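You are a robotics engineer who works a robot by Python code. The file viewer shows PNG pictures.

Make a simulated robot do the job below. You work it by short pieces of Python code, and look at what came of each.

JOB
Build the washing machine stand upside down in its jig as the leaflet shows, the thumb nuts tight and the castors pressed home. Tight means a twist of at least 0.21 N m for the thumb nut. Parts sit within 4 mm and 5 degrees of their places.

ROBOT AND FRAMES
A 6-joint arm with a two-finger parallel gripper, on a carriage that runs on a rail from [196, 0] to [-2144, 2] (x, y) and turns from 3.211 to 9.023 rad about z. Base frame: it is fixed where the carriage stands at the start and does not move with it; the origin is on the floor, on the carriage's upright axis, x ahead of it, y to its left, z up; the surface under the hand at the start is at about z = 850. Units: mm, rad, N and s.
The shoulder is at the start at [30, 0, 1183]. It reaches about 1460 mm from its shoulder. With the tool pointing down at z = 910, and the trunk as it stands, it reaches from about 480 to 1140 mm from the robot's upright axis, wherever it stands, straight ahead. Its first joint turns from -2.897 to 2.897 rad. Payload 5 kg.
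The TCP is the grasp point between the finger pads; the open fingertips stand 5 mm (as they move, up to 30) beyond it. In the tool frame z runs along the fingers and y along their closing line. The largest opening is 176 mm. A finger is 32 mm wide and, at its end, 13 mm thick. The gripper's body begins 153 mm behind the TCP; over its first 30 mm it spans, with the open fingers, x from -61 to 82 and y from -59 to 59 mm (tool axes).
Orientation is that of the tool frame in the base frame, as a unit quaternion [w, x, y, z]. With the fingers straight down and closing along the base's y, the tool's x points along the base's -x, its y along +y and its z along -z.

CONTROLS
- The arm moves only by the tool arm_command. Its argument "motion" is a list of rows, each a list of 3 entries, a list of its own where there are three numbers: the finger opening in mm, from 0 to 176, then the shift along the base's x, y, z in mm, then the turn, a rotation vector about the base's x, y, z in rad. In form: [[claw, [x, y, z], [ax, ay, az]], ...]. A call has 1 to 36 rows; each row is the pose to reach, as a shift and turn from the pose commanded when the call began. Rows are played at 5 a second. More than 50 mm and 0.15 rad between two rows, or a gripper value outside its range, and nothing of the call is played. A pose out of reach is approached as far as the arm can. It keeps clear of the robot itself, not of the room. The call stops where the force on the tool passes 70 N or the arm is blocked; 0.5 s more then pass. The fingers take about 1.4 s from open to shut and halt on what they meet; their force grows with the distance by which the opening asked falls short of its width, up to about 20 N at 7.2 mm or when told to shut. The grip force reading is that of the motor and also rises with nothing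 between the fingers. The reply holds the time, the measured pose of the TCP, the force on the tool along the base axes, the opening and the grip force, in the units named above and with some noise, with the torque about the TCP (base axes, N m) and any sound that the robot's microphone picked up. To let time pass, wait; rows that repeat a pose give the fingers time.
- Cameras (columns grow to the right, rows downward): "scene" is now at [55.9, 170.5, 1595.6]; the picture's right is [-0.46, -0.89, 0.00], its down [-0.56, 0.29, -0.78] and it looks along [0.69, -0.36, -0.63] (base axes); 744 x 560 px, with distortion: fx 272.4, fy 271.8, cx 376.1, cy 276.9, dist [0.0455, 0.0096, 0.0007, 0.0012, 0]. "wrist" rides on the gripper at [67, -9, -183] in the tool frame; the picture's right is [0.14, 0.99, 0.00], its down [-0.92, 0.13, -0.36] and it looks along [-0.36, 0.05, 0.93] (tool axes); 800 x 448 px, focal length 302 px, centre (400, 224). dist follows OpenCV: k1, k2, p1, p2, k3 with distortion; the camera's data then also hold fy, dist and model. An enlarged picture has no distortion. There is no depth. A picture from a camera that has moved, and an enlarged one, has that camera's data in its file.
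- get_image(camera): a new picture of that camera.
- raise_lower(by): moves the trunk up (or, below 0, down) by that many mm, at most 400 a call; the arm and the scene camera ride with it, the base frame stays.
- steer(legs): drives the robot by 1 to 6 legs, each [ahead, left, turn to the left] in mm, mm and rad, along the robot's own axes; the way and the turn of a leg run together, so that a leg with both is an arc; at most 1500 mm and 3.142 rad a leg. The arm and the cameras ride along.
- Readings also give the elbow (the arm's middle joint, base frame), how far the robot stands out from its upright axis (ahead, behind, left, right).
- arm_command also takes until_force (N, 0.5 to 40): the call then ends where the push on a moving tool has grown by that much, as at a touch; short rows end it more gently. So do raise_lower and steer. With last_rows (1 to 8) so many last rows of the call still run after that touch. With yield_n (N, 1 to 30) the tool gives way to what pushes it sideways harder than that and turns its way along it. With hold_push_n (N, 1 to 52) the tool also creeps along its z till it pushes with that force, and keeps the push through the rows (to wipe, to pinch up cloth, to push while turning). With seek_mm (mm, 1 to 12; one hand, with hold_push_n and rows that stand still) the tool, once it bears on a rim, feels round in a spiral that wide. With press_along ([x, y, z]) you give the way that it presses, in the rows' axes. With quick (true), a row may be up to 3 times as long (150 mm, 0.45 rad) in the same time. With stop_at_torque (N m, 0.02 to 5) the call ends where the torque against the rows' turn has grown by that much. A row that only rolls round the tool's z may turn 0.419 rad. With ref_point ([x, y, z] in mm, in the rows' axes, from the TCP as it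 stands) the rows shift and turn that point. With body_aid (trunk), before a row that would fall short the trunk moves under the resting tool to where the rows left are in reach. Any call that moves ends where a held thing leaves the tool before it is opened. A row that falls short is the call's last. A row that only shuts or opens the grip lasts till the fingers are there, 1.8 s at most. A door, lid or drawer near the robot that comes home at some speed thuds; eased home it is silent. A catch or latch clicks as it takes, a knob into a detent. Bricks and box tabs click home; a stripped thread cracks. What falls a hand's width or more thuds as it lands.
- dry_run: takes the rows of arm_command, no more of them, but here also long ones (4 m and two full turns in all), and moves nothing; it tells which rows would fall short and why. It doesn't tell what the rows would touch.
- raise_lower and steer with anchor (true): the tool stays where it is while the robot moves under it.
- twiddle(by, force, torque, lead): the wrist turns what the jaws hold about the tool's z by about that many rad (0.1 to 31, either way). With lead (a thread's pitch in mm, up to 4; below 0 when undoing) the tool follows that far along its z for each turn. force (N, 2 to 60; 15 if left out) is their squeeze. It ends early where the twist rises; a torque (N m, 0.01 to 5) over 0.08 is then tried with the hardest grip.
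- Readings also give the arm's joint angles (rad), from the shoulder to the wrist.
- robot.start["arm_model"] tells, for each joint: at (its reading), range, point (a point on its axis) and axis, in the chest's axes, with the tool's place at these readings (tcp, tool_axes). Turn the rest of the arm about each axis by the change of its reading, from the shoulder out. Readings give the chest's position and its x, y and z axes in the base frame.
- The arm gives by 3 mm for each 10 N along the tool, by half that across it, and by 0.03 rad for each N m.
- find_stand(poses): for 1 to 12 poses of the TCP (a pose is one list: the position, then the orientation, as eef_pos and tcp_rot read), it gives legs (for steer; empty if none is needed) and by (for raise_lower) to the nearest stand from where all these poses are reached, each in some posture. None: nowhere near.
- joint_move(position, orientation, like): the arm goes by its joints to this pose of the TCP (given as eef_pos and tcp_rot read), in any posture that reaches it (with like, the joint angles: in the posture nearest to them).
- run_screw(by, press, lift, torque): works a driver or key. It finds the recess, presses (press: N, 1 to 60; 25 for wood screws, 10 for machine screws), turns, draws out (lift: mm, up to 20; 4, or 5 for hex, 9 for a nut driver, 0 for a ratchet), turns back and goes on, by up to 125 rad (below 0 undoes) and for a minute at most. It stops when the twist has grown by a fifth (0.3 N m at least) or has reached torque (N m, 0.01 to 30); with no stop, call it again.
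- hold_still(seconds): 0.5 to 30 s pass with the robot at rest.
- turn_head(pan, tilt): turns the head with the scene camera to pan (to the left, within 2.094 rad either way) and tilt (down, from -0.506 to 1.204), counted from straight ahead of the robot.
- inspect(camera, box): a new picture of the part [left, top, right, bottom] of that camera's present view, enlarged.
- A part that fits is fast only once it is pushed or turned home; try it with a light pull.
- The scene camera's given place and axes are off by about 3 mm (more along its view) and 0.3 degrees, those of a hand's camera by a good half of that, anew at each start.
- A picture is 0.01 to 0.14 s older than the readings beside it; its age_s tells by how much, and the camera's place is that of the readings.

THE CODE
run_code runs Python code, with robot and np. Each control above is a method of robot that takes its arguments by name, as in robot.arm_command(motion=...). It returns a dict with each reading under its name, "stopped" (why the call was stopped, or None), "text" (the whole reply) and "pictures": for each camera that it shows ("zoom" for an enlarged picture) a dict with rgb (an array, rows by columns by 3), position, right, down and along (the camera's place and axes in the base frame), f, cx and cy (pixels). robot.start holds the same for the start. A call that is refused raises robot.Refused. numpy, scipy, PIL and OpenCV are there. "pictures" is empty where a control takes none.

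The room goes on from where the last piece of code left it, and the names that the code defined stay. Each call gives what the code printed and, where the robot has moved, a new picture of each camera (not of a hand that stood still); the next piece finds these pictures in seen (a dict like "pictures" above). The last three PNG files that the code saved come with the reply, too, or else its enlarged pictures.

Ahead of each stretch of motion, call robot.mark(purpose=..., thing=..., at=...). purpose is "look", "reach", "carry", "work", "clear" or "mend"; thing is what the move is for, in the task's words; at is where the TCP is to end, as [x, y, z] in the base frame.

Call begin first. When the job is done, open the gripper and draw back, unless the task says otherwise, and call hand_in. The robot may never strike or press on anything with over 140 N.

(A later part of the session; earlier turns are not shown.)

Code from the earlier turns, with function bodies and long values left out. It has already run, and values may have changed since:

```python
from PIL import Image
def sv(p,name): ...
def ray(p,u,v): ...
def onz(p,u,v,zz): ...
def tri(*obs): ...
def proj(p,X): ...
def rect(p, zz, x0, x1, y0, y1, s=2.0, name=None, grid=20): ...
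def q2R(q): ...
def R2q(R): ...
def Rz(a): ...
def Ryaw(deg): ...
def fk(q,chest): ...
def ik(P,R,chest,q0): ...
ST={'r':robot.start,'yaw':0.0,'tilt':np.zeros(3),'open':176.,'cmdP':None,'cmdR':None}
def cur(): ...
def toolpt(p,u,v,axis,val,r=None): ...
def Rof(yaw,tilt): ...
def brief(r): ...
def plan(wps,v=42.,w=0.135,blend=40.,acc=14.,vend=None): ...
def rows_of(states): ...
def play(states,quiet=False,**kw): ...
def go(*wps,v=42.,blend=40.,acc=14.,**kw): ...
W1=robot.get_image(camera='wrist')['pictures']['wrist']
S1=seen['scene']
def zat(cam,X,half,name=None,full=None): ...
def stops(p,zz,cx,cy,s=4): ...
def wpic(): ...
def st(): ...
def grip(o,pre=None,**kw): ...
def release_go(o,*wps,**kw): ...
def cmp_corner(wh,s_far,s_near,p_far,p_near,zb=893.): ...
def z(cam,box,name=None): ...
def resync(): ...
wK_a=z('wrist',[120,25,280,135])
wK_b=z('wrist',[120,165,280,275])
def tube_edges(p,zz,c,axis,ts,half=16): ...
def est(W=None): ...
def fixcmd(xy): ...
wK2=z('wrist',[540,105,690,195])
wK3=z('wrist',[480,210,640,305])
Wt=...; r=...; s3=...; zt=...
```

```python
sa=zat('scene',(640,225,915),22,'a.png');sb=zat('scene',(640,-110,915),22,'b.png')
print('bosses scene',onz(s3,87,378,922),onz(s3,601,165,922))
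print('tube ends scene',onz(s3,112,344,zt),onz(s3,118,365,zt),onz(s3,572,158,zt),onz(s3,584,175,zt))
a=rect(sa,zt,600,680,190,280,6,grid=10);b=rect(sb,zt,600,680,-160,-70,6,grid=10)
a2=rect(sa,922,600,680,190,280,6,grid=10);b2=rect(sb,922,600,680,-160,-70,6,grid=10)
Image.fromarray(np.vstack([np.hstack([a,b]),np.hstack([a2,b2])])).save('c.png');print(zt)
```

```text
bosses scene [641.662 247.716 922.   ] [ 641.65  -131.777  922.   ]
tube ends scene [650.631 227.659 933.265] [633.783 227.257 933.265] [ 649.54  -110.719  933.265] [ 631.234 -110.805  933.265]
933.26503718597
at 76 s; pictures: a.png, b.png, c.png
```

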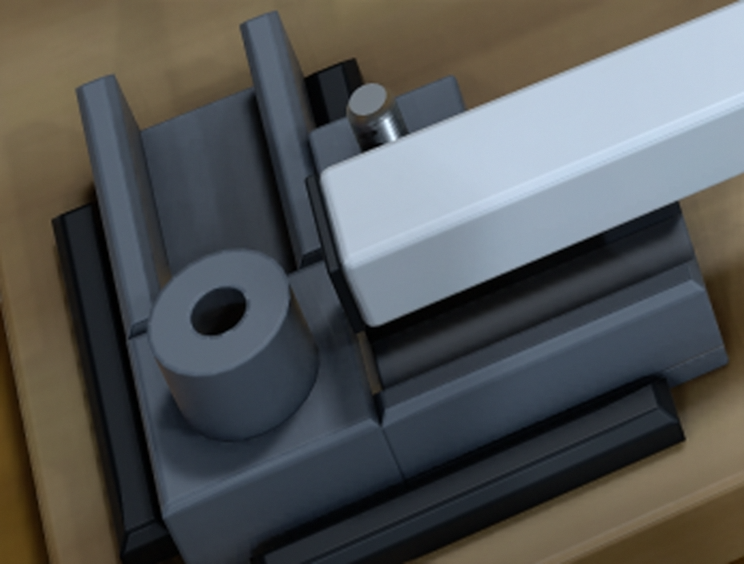

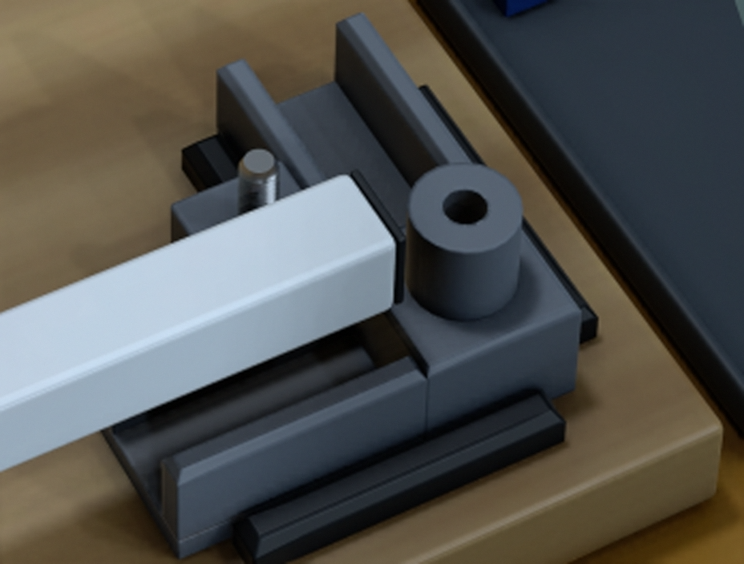

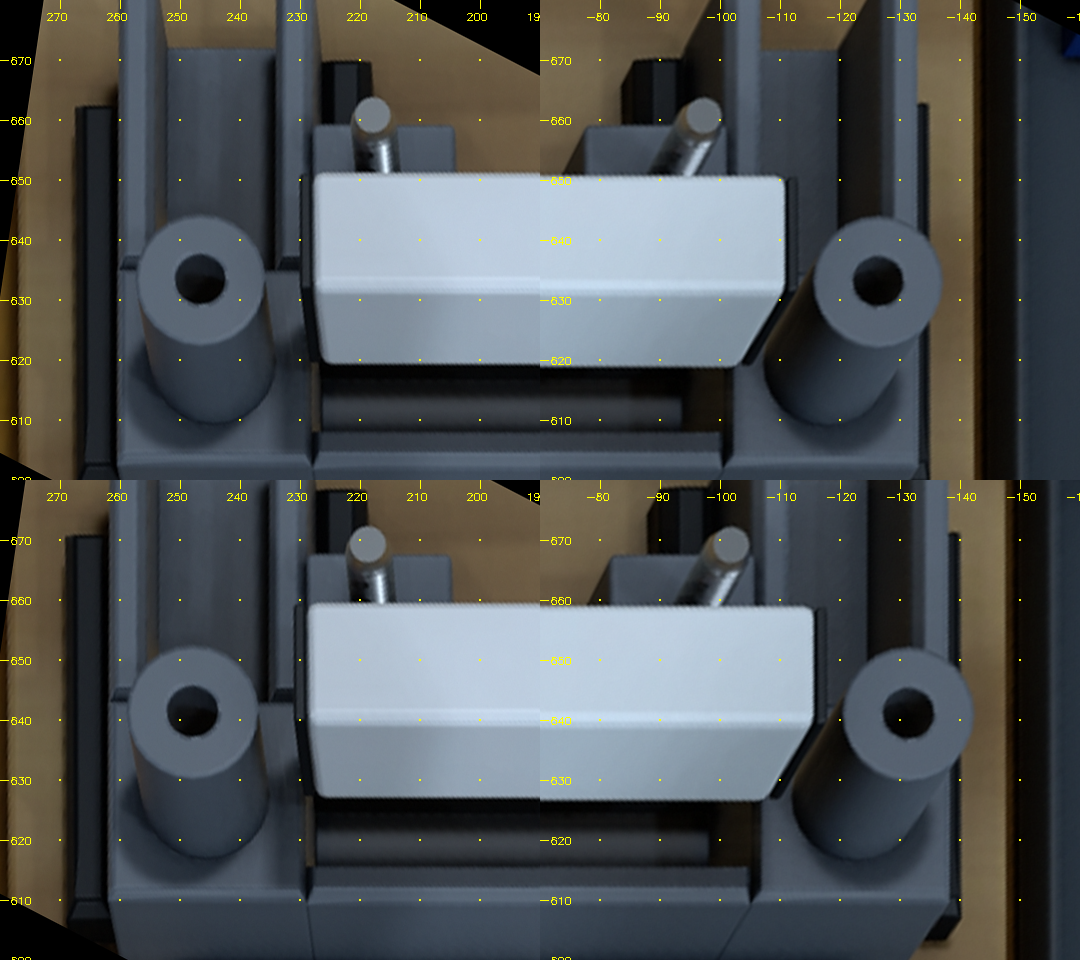

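```python
r=go(dict(p=(638.7,59.2,938),yaw=-89.9,b=3),dict(p=(638.7,59.2,906)),v=5,until_force=6)
sa=zat('scene',(640,225,905),22,'a.png');sb=zat('scene',(640,-110,905),22,'b.png')
```

```text
t 77.9 pos [637.1, 58.2, 912.9] F [0.5, 0.4, -2.3] T [-0.04, 0.0, -0.05] open 19.9 grip 19.5 stop stopped in row 8: the force on the tool changed by as much as was asked; the commanded pose now lies on the row's line, as far along as the tool got
   q [-0.113, 0.569, 0.0, 2.424, 0.01, 0.145, 1.677] rot err deg [ 0.162 -0.162 -0.262]
    ["joints allow a turn about the tool's z of: [1.396, -4.712]", "stopped in row 8: the force on the tool changed by as much as was asked; the commanded pose now lies on the row's line, as far along as the tool got"]
at 78 s; pictures: scene, wrist, a.png, b.png
```

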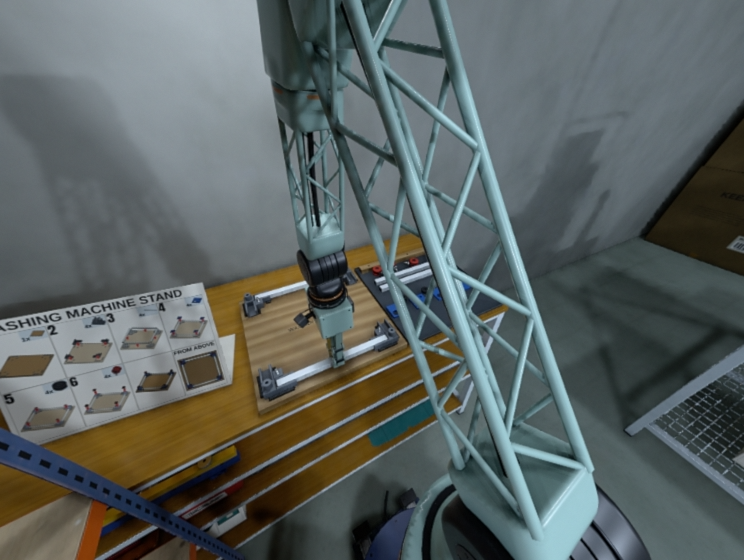

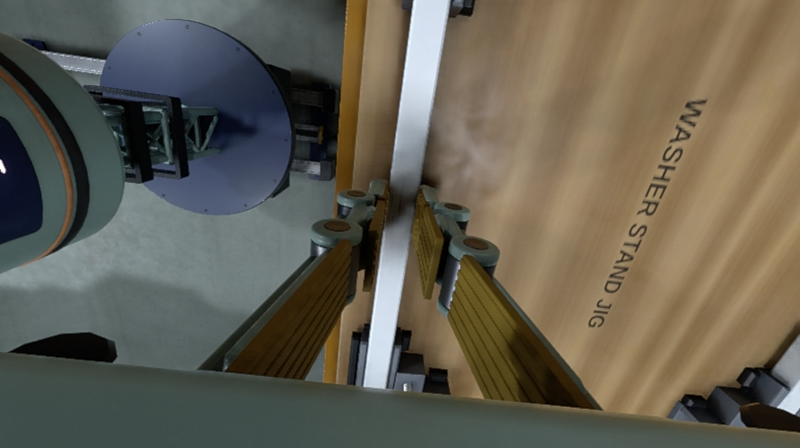

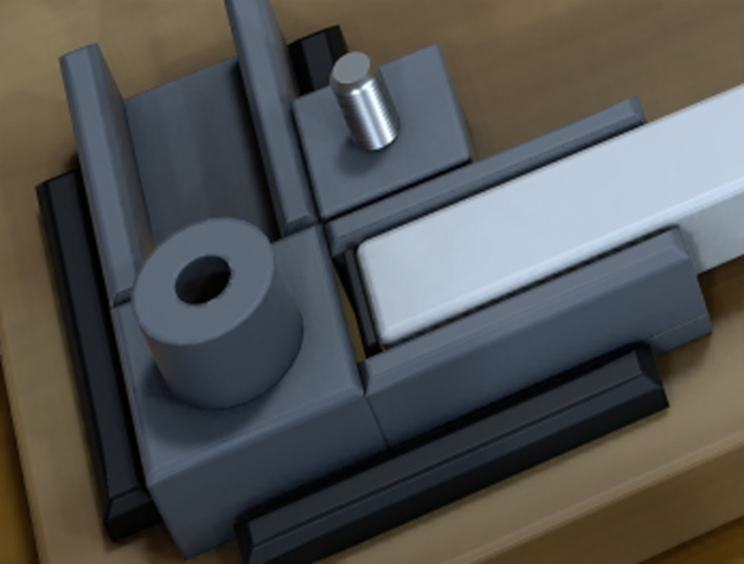

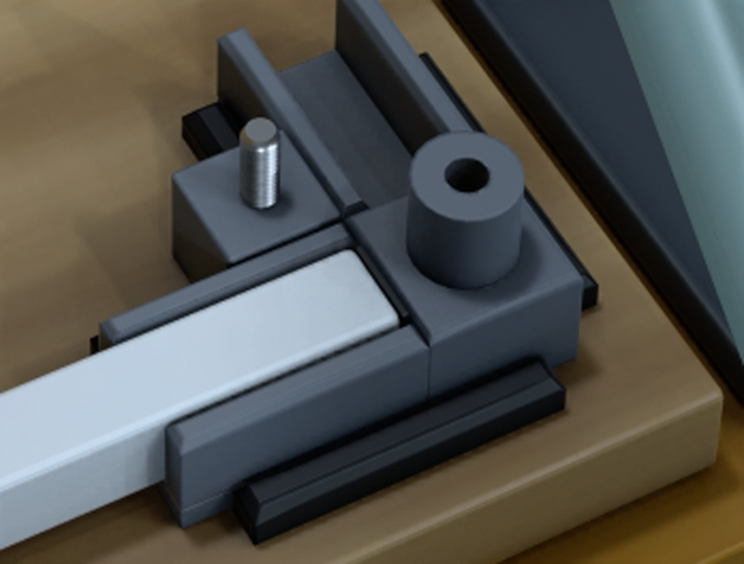

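```python
print('leaflet base',onz(W1,475,194,852),onz(W1,442,282,852),'top',tri((W1,481,375),(S1,201,283)))
fixcmd((638.7,59.2))
robot.mark(purpose='reach',thing='third tube',at=[878.7,-391,888])
r=release_go(31,dict(d=(0,0,52),b=20,v=28),dict(p=(878.8,-390.5,965),yaw=-90,b=30),dict(p=(878.8,-390.5,888),v=15))
Wt=wpic();print(est(Wt)); rect(Wt,875.5,800,960,-600,-250,3,'a.png',grid=20)
print(tube_edges(Wt,875.5,878.5,1,[-290,-330,-360,-450,-500,-540]))
```

```text
leaflet base [729.138 344.154 852.   ] [917.441 320.151 852.   ] top (array([ 876.815,  324.671, 1116.261]), [1.8, 1.8])
t 83.0 pos [877.1, -390.6, 888.6] F [-0.2, 0.3, 0.5] T [0.01, 0.0, 0.01] open 30.5 grip 0.1 stop None
   q [0.487, 0.857, 0.0, 1.649, 0.003, 0.635, 1.084] rot err deg [ 0.162 -0.162 -0.162]
    ["joints allow a turn about the tool's z of: [1.92, -4.014]"]
[ 878.115 -390.454  888.769]
[[-290.    880.6    19.4 ]
 [-330.    880.55   19.7 ]
 [-360.    880.6    19.6 ]
 [-450.    880.2    20.4 ]
 [-500.    880.05   20.7 ]
 [-540.    880.     20.2 ]]
at 83 s; pictures: scene, wrist, a.png
```

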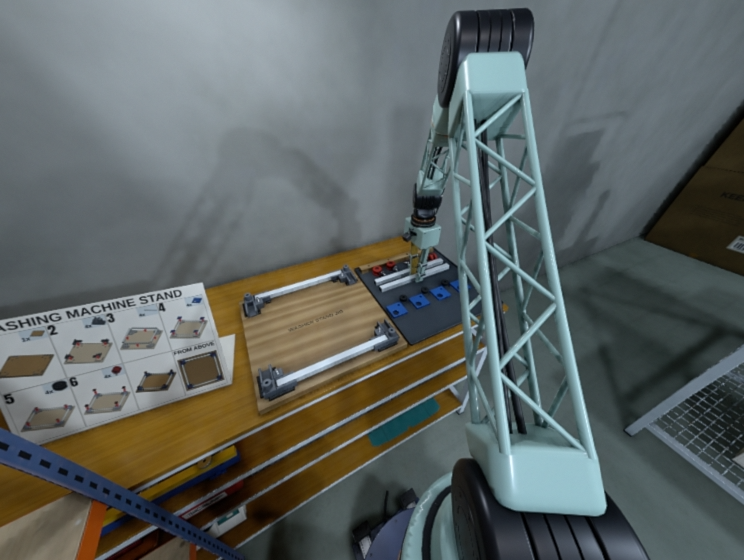

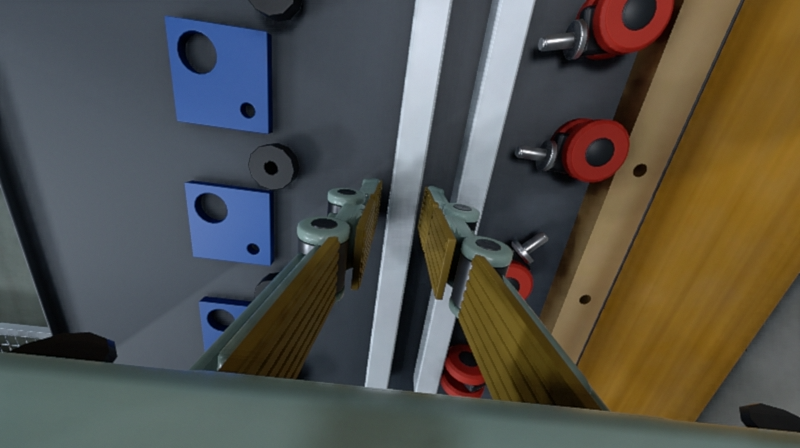

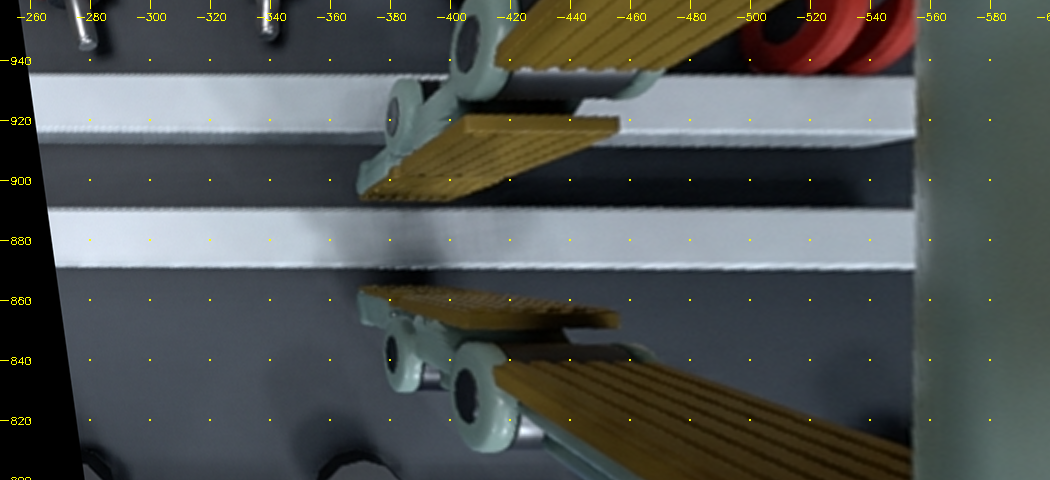

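```python
wK1b=z('wrist',[520,0,690,96]);wK2b=z('wrist',[500,105,660,195])
r=grip(0,pre=[dict(d=(1.2,0,-0.5),o=27)])
if 16<r['opening']<24 and not r['stopped']:
    robot.mark(purpose='carry',thing='left tube',at=[828,249,914])
    r=go(dict(d=(0,0,96),b=30,v=25),dict(p=(835,140,984),yaw=0,b=30),dict(p=(828,248.8,975),b=25),dict(p=(828,248.8,945),v=16),acc=10)
    Wt=wpic(); wa=z('wrist',[350,0,510,90]);wb=z('wrist',[320,310,450,390])
    sa=zat('scene',(650,245,915),22);sb=zat('scene',(1005,245,915),22)
    print(est(Wt));zt=875.5+est(Wt)[2]-887.5
    print(tube_edges(Wt,zt,249,0,[715,745,775,905,935,975]))
    a=rect(wa,901,680,750,210,290,6,grid=10);b=rect(wb,901,940,1010,210,290,6,grid=10)
    Image.fromarray(np.hstack([a,b])).save('b.png')
    a=rect(sa,zt,610,690,210,290,6,grid=10);b=rect(sb,zt,970,1050,210,290,6,grid=10)
    a2=rect(sa,922,610,690,210,290,6,grid=10);b2=rect(sb,922,970,1050,210,290,6,grid=10)
    Image.fromarray(np.vstack([np.hstack([a,b]),np.hstack([a2,b2])])).save('c.png')
```

```text
t 83.8 pos [879.1, -388.9, 888.7] F [0.7, 0.5, 2.0] T [0.23, 0.01, 0.01] open 20.1 grip 19.5 stop None
   q [0.487, 0.859, 0.0, 1.646, 0.005, 0.635, 1.084] rot err deg [ 0.162 -0.162 -0.162]
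    ["joints allow a turn about the tool's z of: [1.92, -4.014]"]
t 88.9 pos [826.2, 248.6, 945.5] F [-0.5, 0.0, -2.9] T [0.06, -0.08, -0.02] open 20.1 grip 19.4 stop None
   q [-0.344, 0.688, 0.0, 1.904, 0.005, 0.552, 0.347] rot err deg [ 0.115  0.115 -0.229]
    ["joints allow a turn about the tool's z of: [2.618, -3.316]"]
[825.985 248.749 945.642]
[[715.   249.8   19.8 ]
 [745.   249.5   19.6 ]
 [775.   249.25  19.7 ]
 [905.   248.55  20.1 ]
 [935.   248.3   20.4 ]
 [975.   248.15  20.3 ]]
at 89 s; pictures: scene, wrist, b.png, c.png
```

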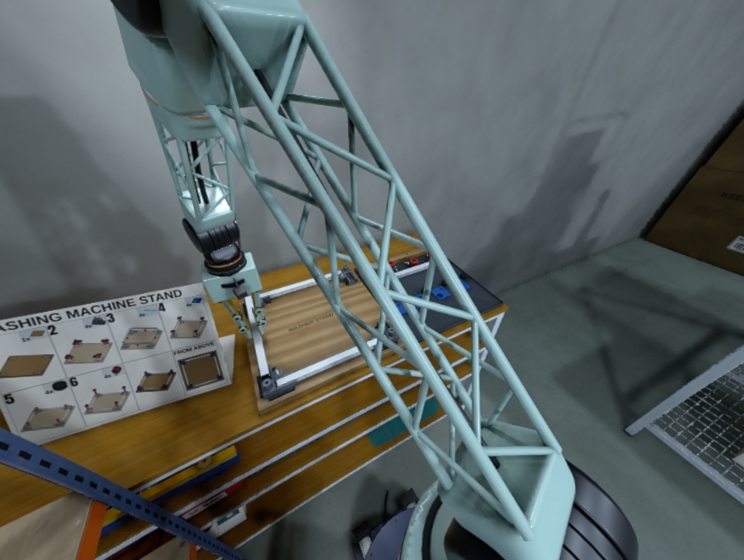

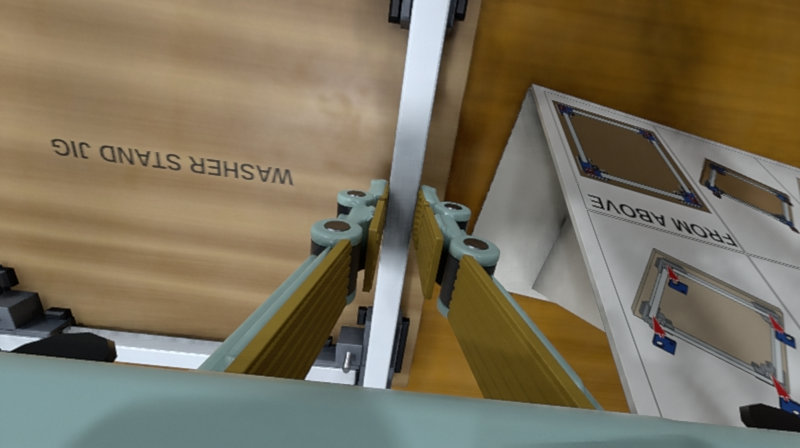

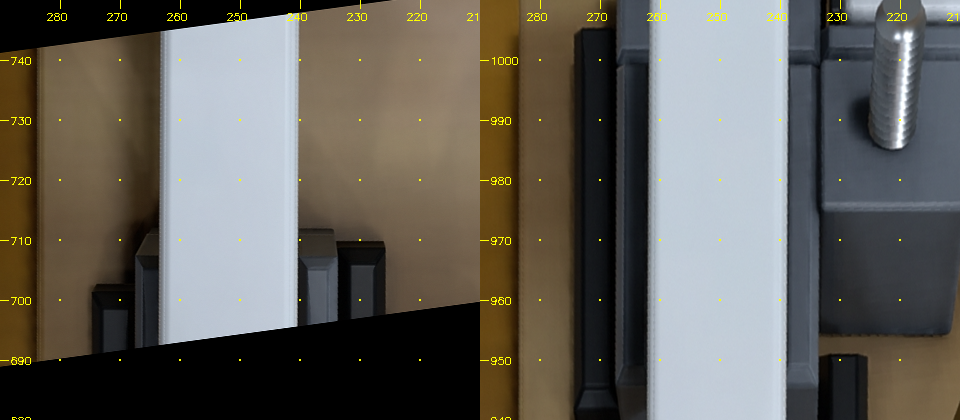

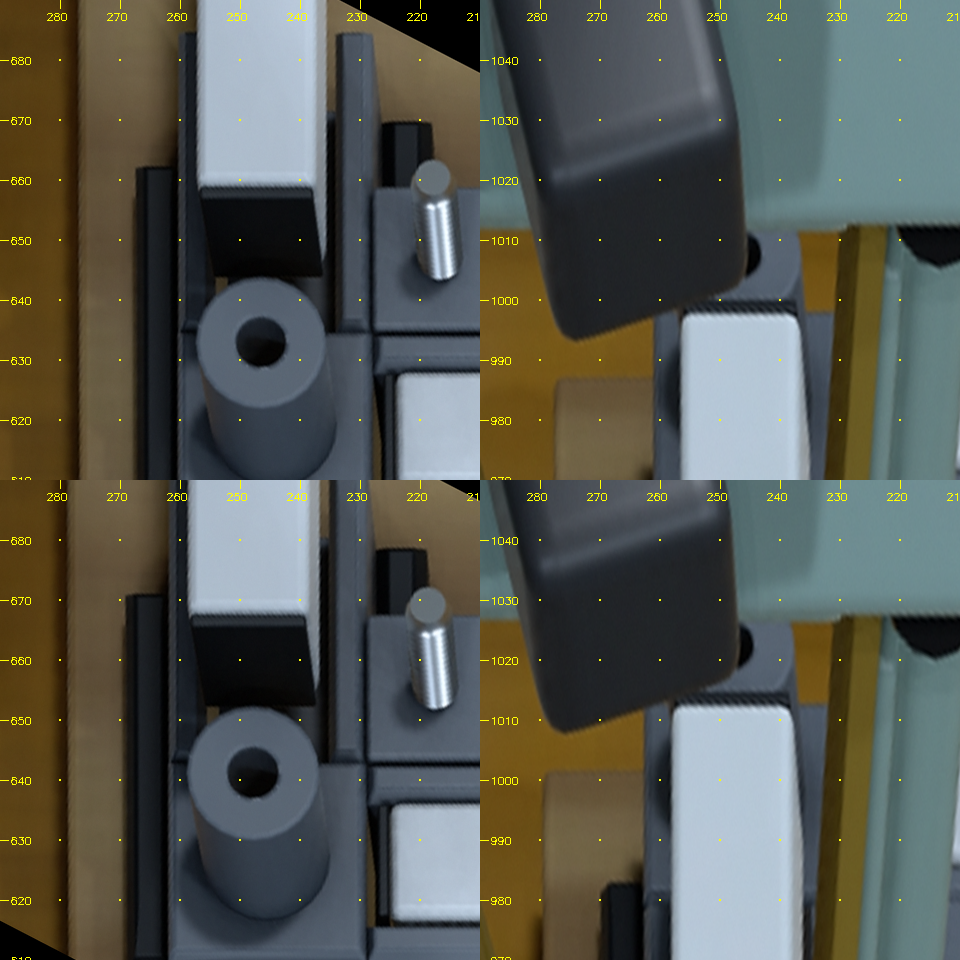

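```python
r=go(dict(p=(830.3,250.0,938),yaw=0.35,b=3),dict(p=(830.3,250.0,906)),v=5,until_force=6)
sa=zat('scene',(660,240,905),22,'a.png');sb=zat('scene',(1000,240,905),22,'b.png')
```

```text
t 91.0 pos [829.4, 249.7, 916.2] F [-1.1, -0.7, -0.1] T [-0.03, -0.08, -0.16] open 20.1 grip 19.7 stop stopped in row 8: the force on the tool changed by as much as was asked; the commanded pose now lies on the row's line, as far along as the tool got
   q [-0.344, 0.731, 0.0, 1.904, 0.003, 0.508, 0.342] rot err deg [ 0.229  0.115 -0.35 ]
    ["joints allow a turn about the tool's z of: [2.618, -3.316]", "stopped in row 8: the force on the tool changed by as much as was asked; the commanded pose now lies on the row's line, as far along as the tool got"]
at 91 s; pictures: scene, wrist, a.png, b.png
```

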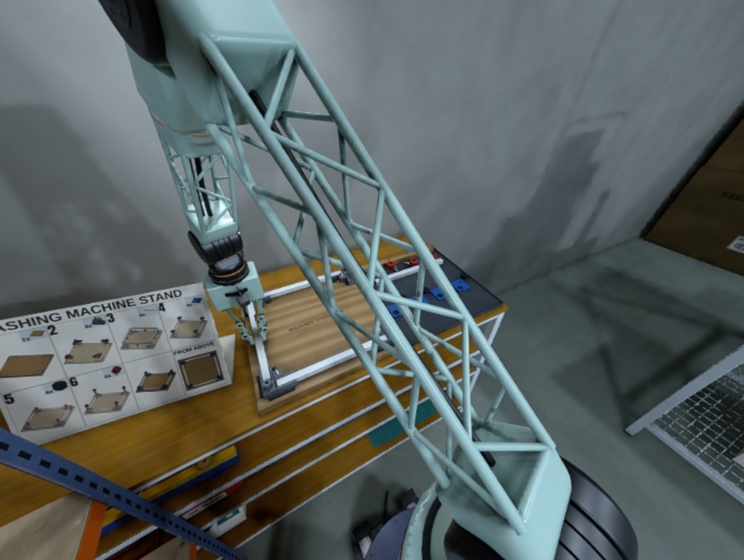

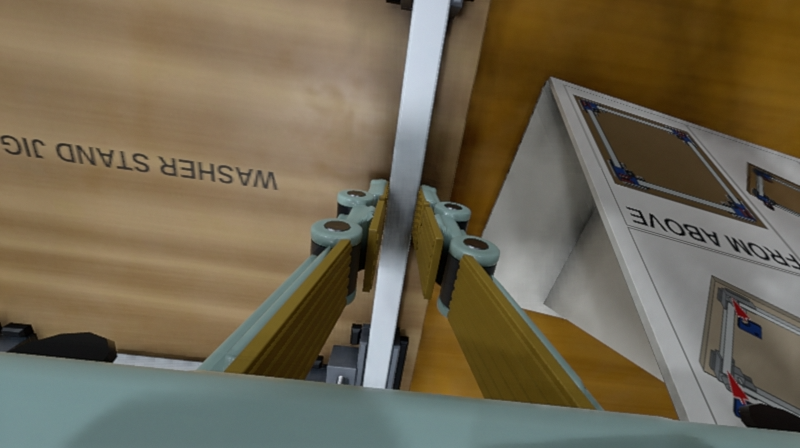

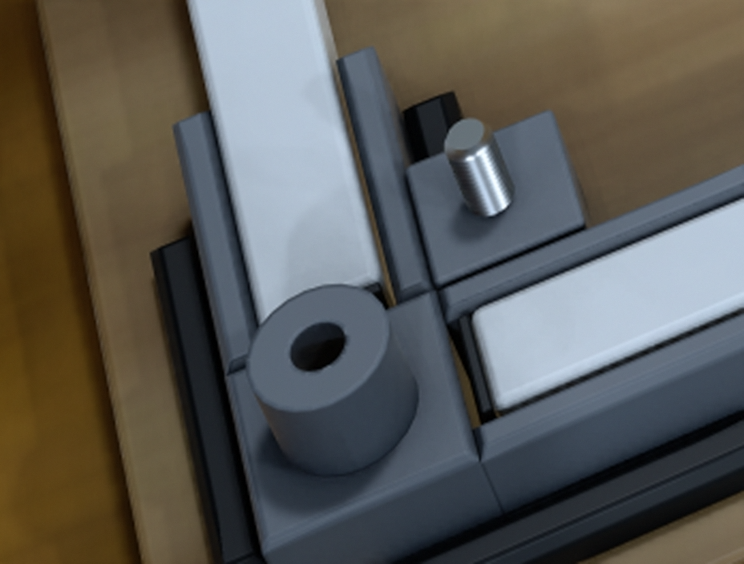

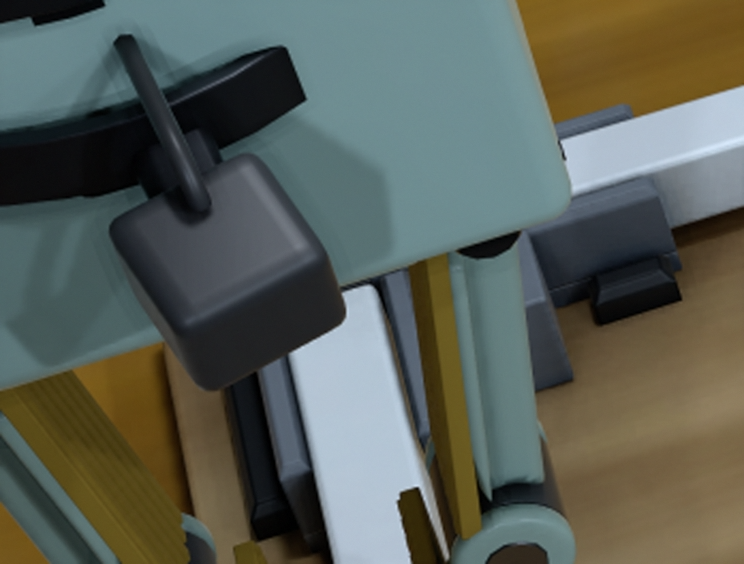

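```python
sv(wK2,'a.png');sv(wK3,'b.png');sv(wK2b,'c.png')
```

```text
at 91 s; pictures: a.png, b.png, c.png
```

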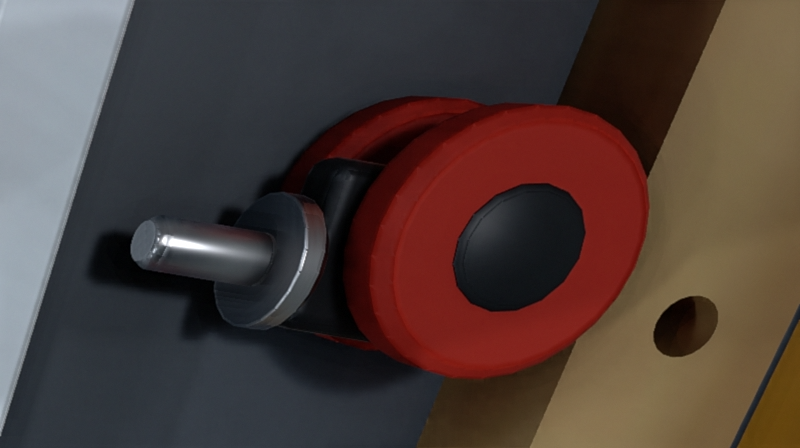

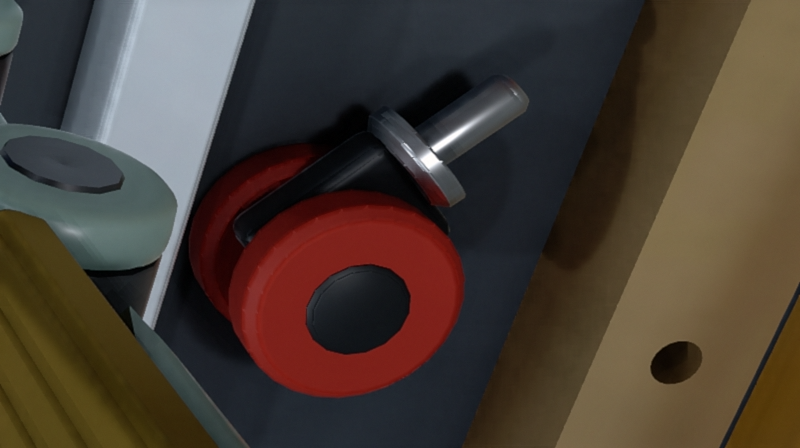

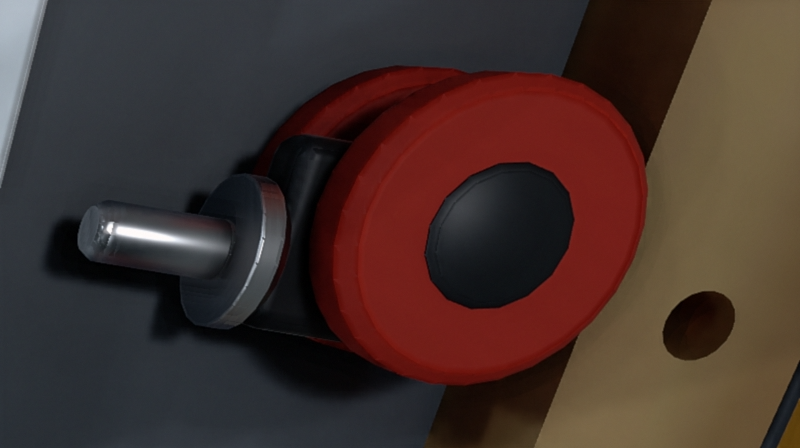

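```python
print('K2 hub',*tri((wK2,519,247),(wK2b,499,235),(wK_a,429,225)))
print('K2 tip',*tri((wK2,143,243),(wK2b,92,233),(wK_a,186,255)))
print('K2 flange',*tri((wK2,260,260),(wK2b,222,250)))
print('K3 hub',*tri((wK3,358,309),(wK_b,330,303)))
print('K3 tip',*tri((wK3,515,88),(wK_b,487,72)))
print('K3 flange',*tri((wK3,420,157),(wK_b,428,143)))
print('rack hole',*tri((wK2,686,326),(wK2b,699,326),(wK_a,710,312)))
print('K3 body',onz(wK3,234,225,876),onz(wK3,366,131,876),onz(wK3,374,110,872))
a=rect(wK_b,888,925,1005,-465,-385,6,grid=10);b=rect(wK_a,888,930,1020,-370,-290,6,grid=10)
Image.fromarray(np.hstack([a,b[:480]])).save('a.png')
```

```text
K2 hub [ 992.331 -332.474  886.044] [1.2, 1.2, 0.2]
K2 tip [ 948.063 -339.793  872.999] [1.6, 1.6, 0.5]
K2 flange [ 978.433 -341.623  850.175] [0.2, 0.2]
K3 hub [ 961.304 -433.664  885.492] [0.1, 0.1]
K3 tip [ 983.902 -395.586  870.72 ] [0.1, 0.1]
K3 flange [ 972.011 -409.761  870.598] [0.4, 0.4]
rack hole [1027.385 -340.367  878.337] [1.2, 1.2, 0.1]
K3 body [ 940.822 -425.1    876.   ] [ 957.935 -404.772  876.   ] [ 960.476 -402.234  872.   ]
at 91 s; pictures: a.png
```

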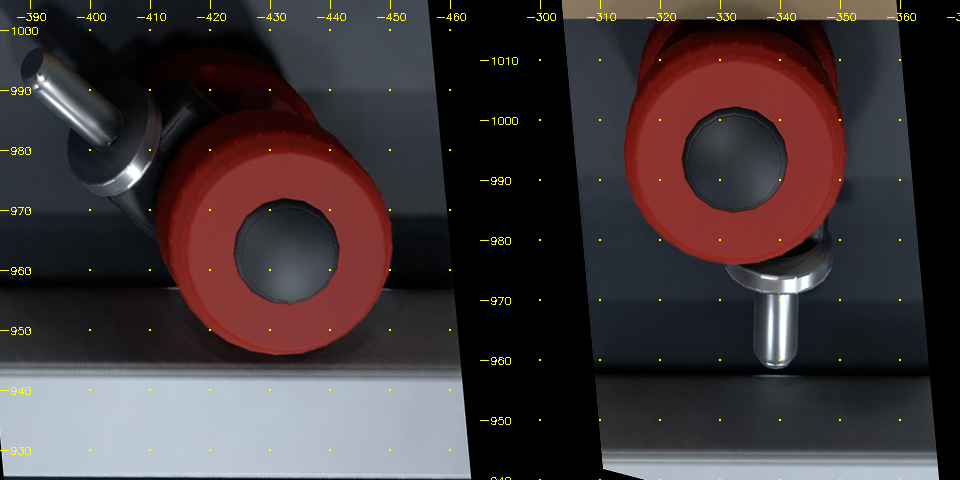

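```python
fixcmd((830.3,250.0))
robot.mark(purpose='reach',thing='last tube',at=[924.5,-382.5,888])
r=release_go(30,dict(d=(0,0,52),b=20,v=28),dict(p=(838,150,970),yaw=0,b=30),dict(p=(925,-382.5,965),yaw=-90,b=30),dict(p=(925,-382.5,889),v=14))
Wt=wpic();print(est(Wt)); rect(Wt,875.5,850,1010,-600,-250,3,'a.png',grid=20)
print(tube_edges(Wt,875.5,924.5,1,[-290,-330,-360,-450,-500,-540]))
sb=zat('scene',(1000,240,905),22,'b.png')
```

```text
t 96.7 pos [924.8, -383.1, 888.6] F [0.9, -0.4, 0.6] T [0.01, -0.02, 0.0] open 29.6 grip 0.0 stop None
   q [0.456, 0.899, 0.0, 1.541, 0.002, 0.702, 1.115] rot err deg [ 0.081 -0.081  0.081]
    ["joints allow a turn about the tool's z of: [1.745, -4.014]"]
[ 924.777 -383.464  889.509]
[[-290.    924.55   19.5 ]
 [-330.    924.3    19.8 ]
 [-360.    924.35   20.1 ]
 [-450.    923.65   20.5 ]
 [-500.    923.25   20.7 ]
 [-540.    922.95   20.5 ]]
at 97 s; pictures: scene, wrist, a.png, b.png
```

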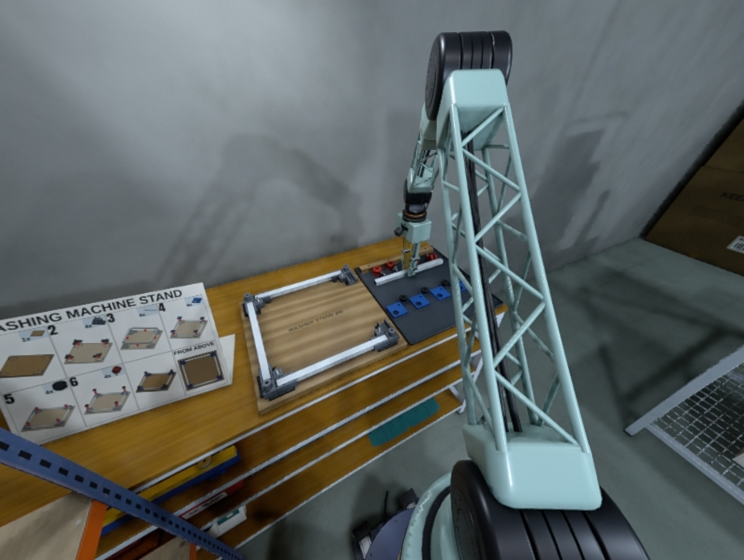

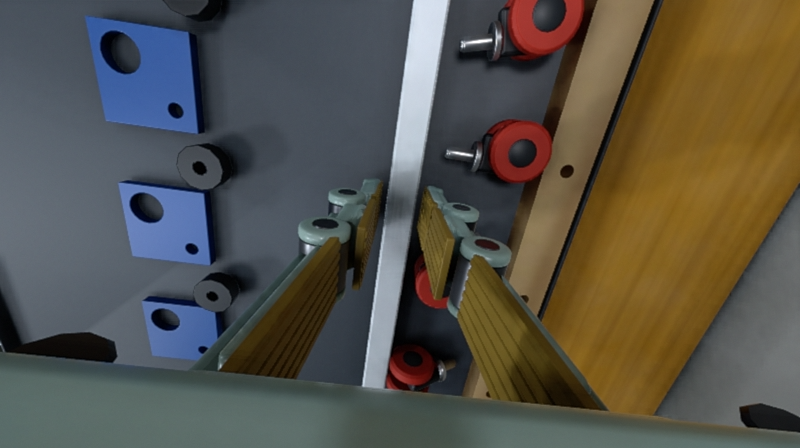

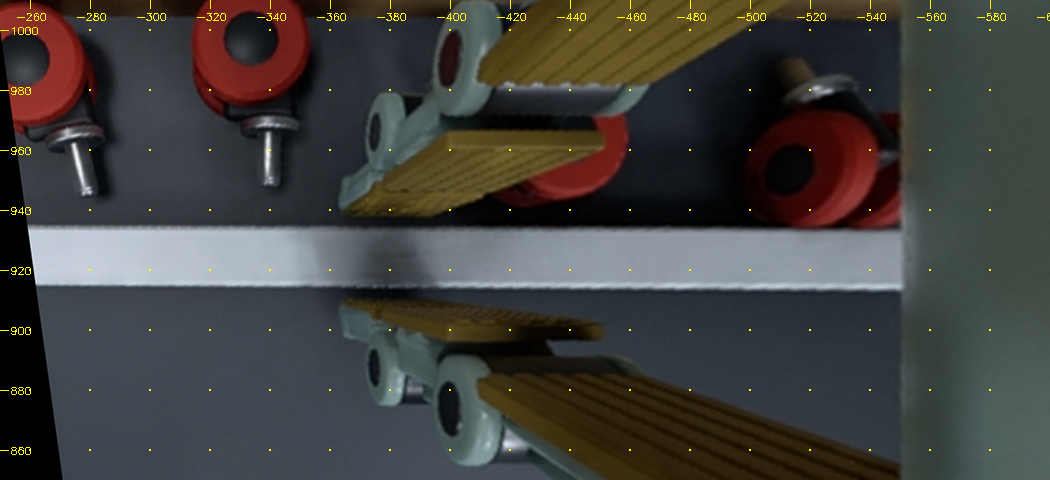

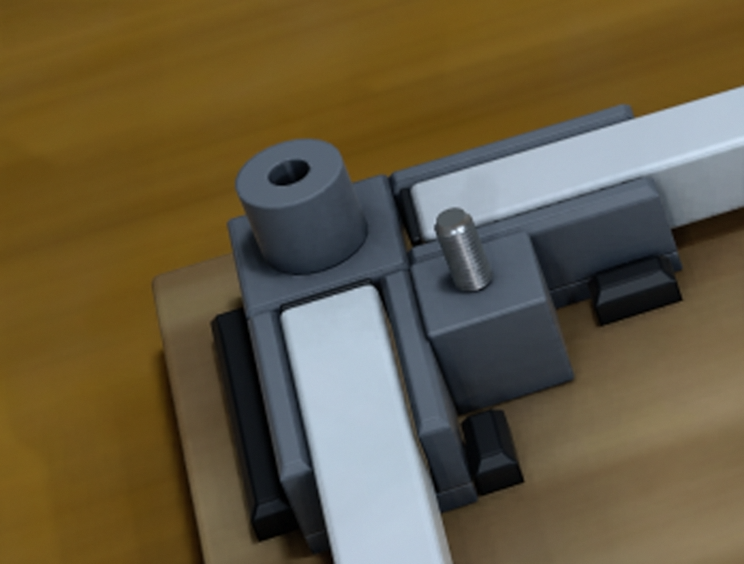

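```python
W8=seen['wrist']
wK1c=z('wrist',[440,0,600,90]);wK2c=z('wrist',[425,105,585,195]);wK4c=z('wrist',[365,330,485,400])
r=grip(0)
if 16<r['opening']<24 and not r['stopped']:
    e0=est();print(e0)
    robot.mark(purpose='carry',thing='right tube',at=[821,-131.5,915])
    r=go(dict(d=(0,0,96),b=25,v=25),dict(p=(821.5,-131.5,985),yaw=0.3,b=25),dict(p=(821.5,-131.5,945),v=16),acc=10)
    Wt=wpic(); wa=z('wrist',[350,0,510,90]);wb=z('wrist',[320,310,450,390])
    sa=zat('scene',(650,-130,915),22);sb=zat('scene',(1005,-130,915),22)
    print(est(Wt));zt=875.5+est(Wt)[2]-e0[2]
    print(tube_edges(Wt,zt,-131.5,0,[715,745,775,905,935,975]))
    a=rect(wa,901,680,750,-170,-90,6,grid=10);b=rect(wb,901,940,1010,-170,-90,6,grid=10)
    Image.fromarray(np.hstack([a,b])).save('b.png')
    a=rect(sa,zt,610,690,-170,-90,6,grid=10);b=rect(sb,zt,970,1050,-170,-90,6,grid=10)
    a2=rect(sa,922,610,690,-170,-90,6,grid=10);b2=rect(sb,922,970,1050,-170,-90,6,grid=10)
    Image.fromarray(np.vstack([np.hstack([a,b]),np.hstack([a2,b2])])).save('c.png')
```

```text
t 97.3 pos [925.1, -383.1, 888.8] F [-0.2, 0.0, -0.4] T [-0.11, 0.02, -0.1] open 20.0 grip 19.7 stop None
   q [0.456, 0.899, 0.0, 1.541, 0.003, 0.7, 1.115] rot err deg [ 0.081 -0.081  0.081]
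    ['mean force: [-0.44, 0.09, -0.18]', "joints allow a turn about the tool's z of: [1.745, -4.014]"]
[ 924.577 -382.764  888.609]
t 101.6 pos [821.1, -132.3, 944.6] F [0.2, 0.5, -1.6] T [0.0, -0.02, 0.03] open 20.0 grip 19.3 stop None
   q [0.192, 0.658, 0.0, 1.988, -0.002, 0.497, -0.19] rot err deg [-0.001  0.229 -0.185]
    ["joints allow a turn about the tool's z of: [3.142, -2.793]"]
[ 821.375 -132.183  944.567]
[[ 715.   -131.7    20.2 ]
 [ 745.   -131.8    19.8 ]
 [ 775.   -132.     20.  ]
 [ 905.   -132.15   20.1 ]
 [ 935.   -132.1    20.4 ]
 [ 975.   -132.35   20.5 ]]
at 102 s; pictures: scene, wrist, b.png, c.png
```

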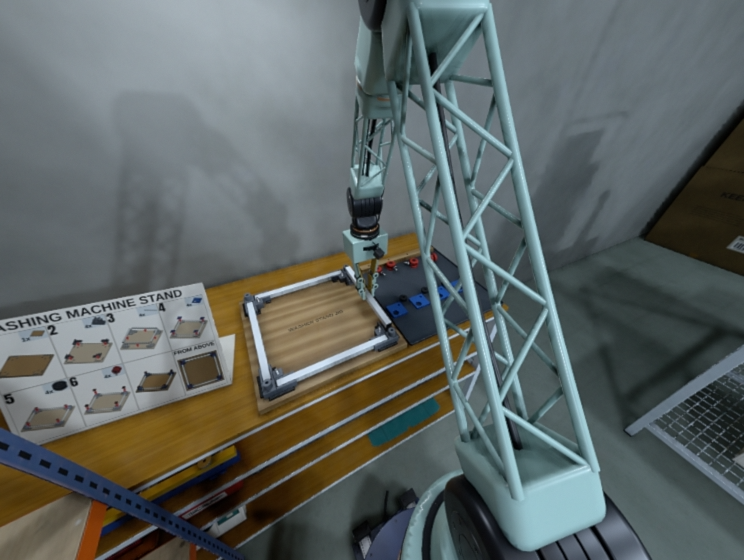

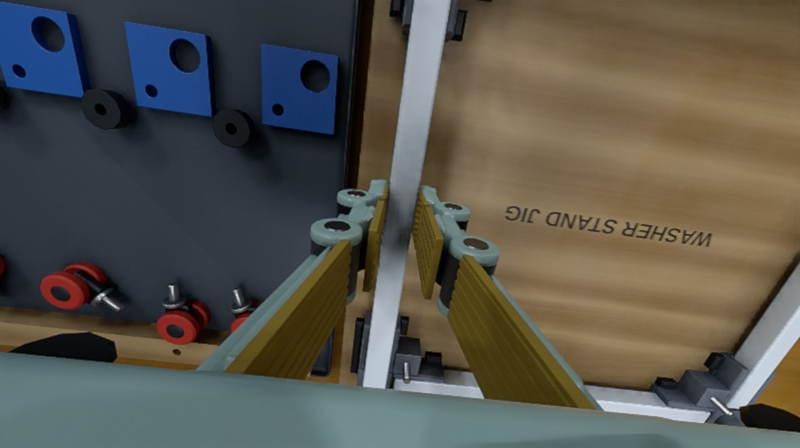

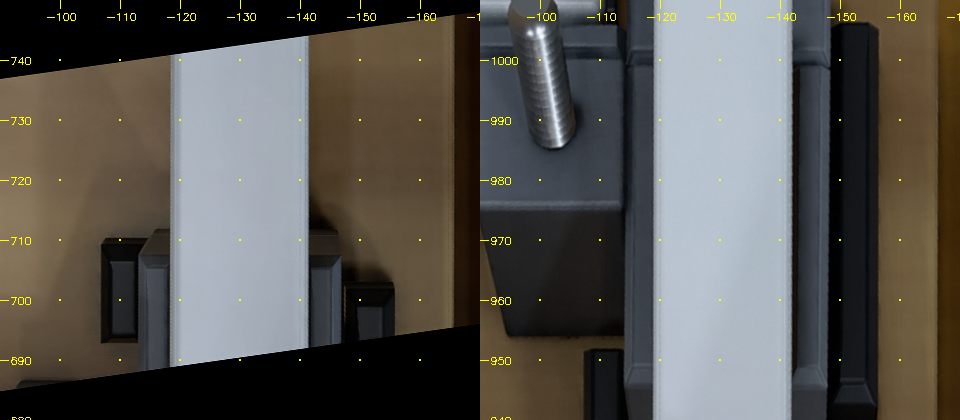

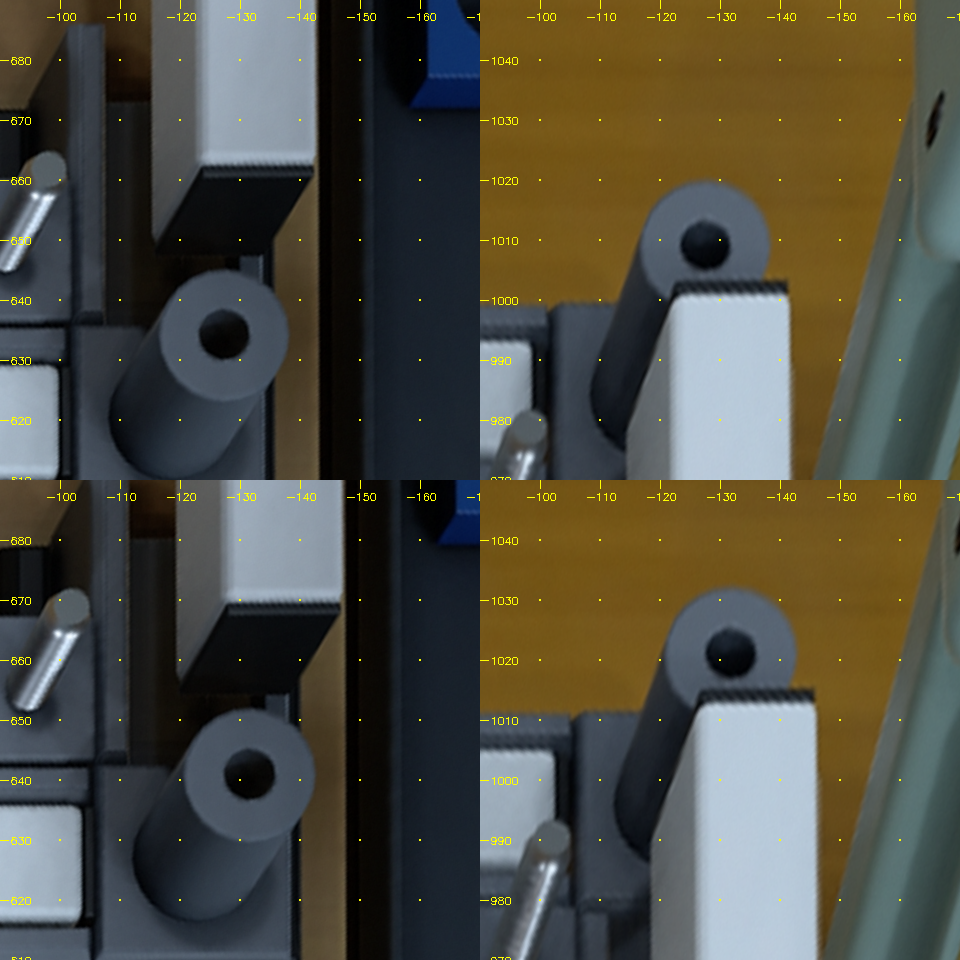

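```python
wP1=z('wrist',[210,25,390,160]);wP2=z('wrist',[70,0,270,150])
r=go(dict(p=(821.5,-130.3,938),yaw=0.2,b=3),dict(p=(821.5,-130.3,906)),v=5,until_force=6)
sa=zat('scene',(660,-125,905),22,'a.png');sb=zat('scene',(1000,-125,905),22,'b.png')
rect(wP1,862,700,820,-300,-170,6,'c.png',grid=10);
```

```text
t 103.6 pos [821.0, -130.9, 914.1] F [-0.5, 0.6, 0.1] T [-0.01, -0.11, 0.03] open 20.0 grip 19.5 stop stopped in row 8: the force on the tool changed by as much as was asked; the commanded pose now lies on the row's line, as far along as the tool got
   q [0.19, 0.698, 0.0, 1.997, -0.002, 0.452, -0.188] rot err deg [-0.     0.229 -0.2  ]
    ["joints allow a turn about the tool's z of: [3.142, -2.793]", "stopped in row 8: the force on the tool changed by as much as was asked; the commanded pose now lies on the row's line, as far along as the tool got"]
at 104 s; pictures: scene, wrist, a.png, b.png, c.png
```

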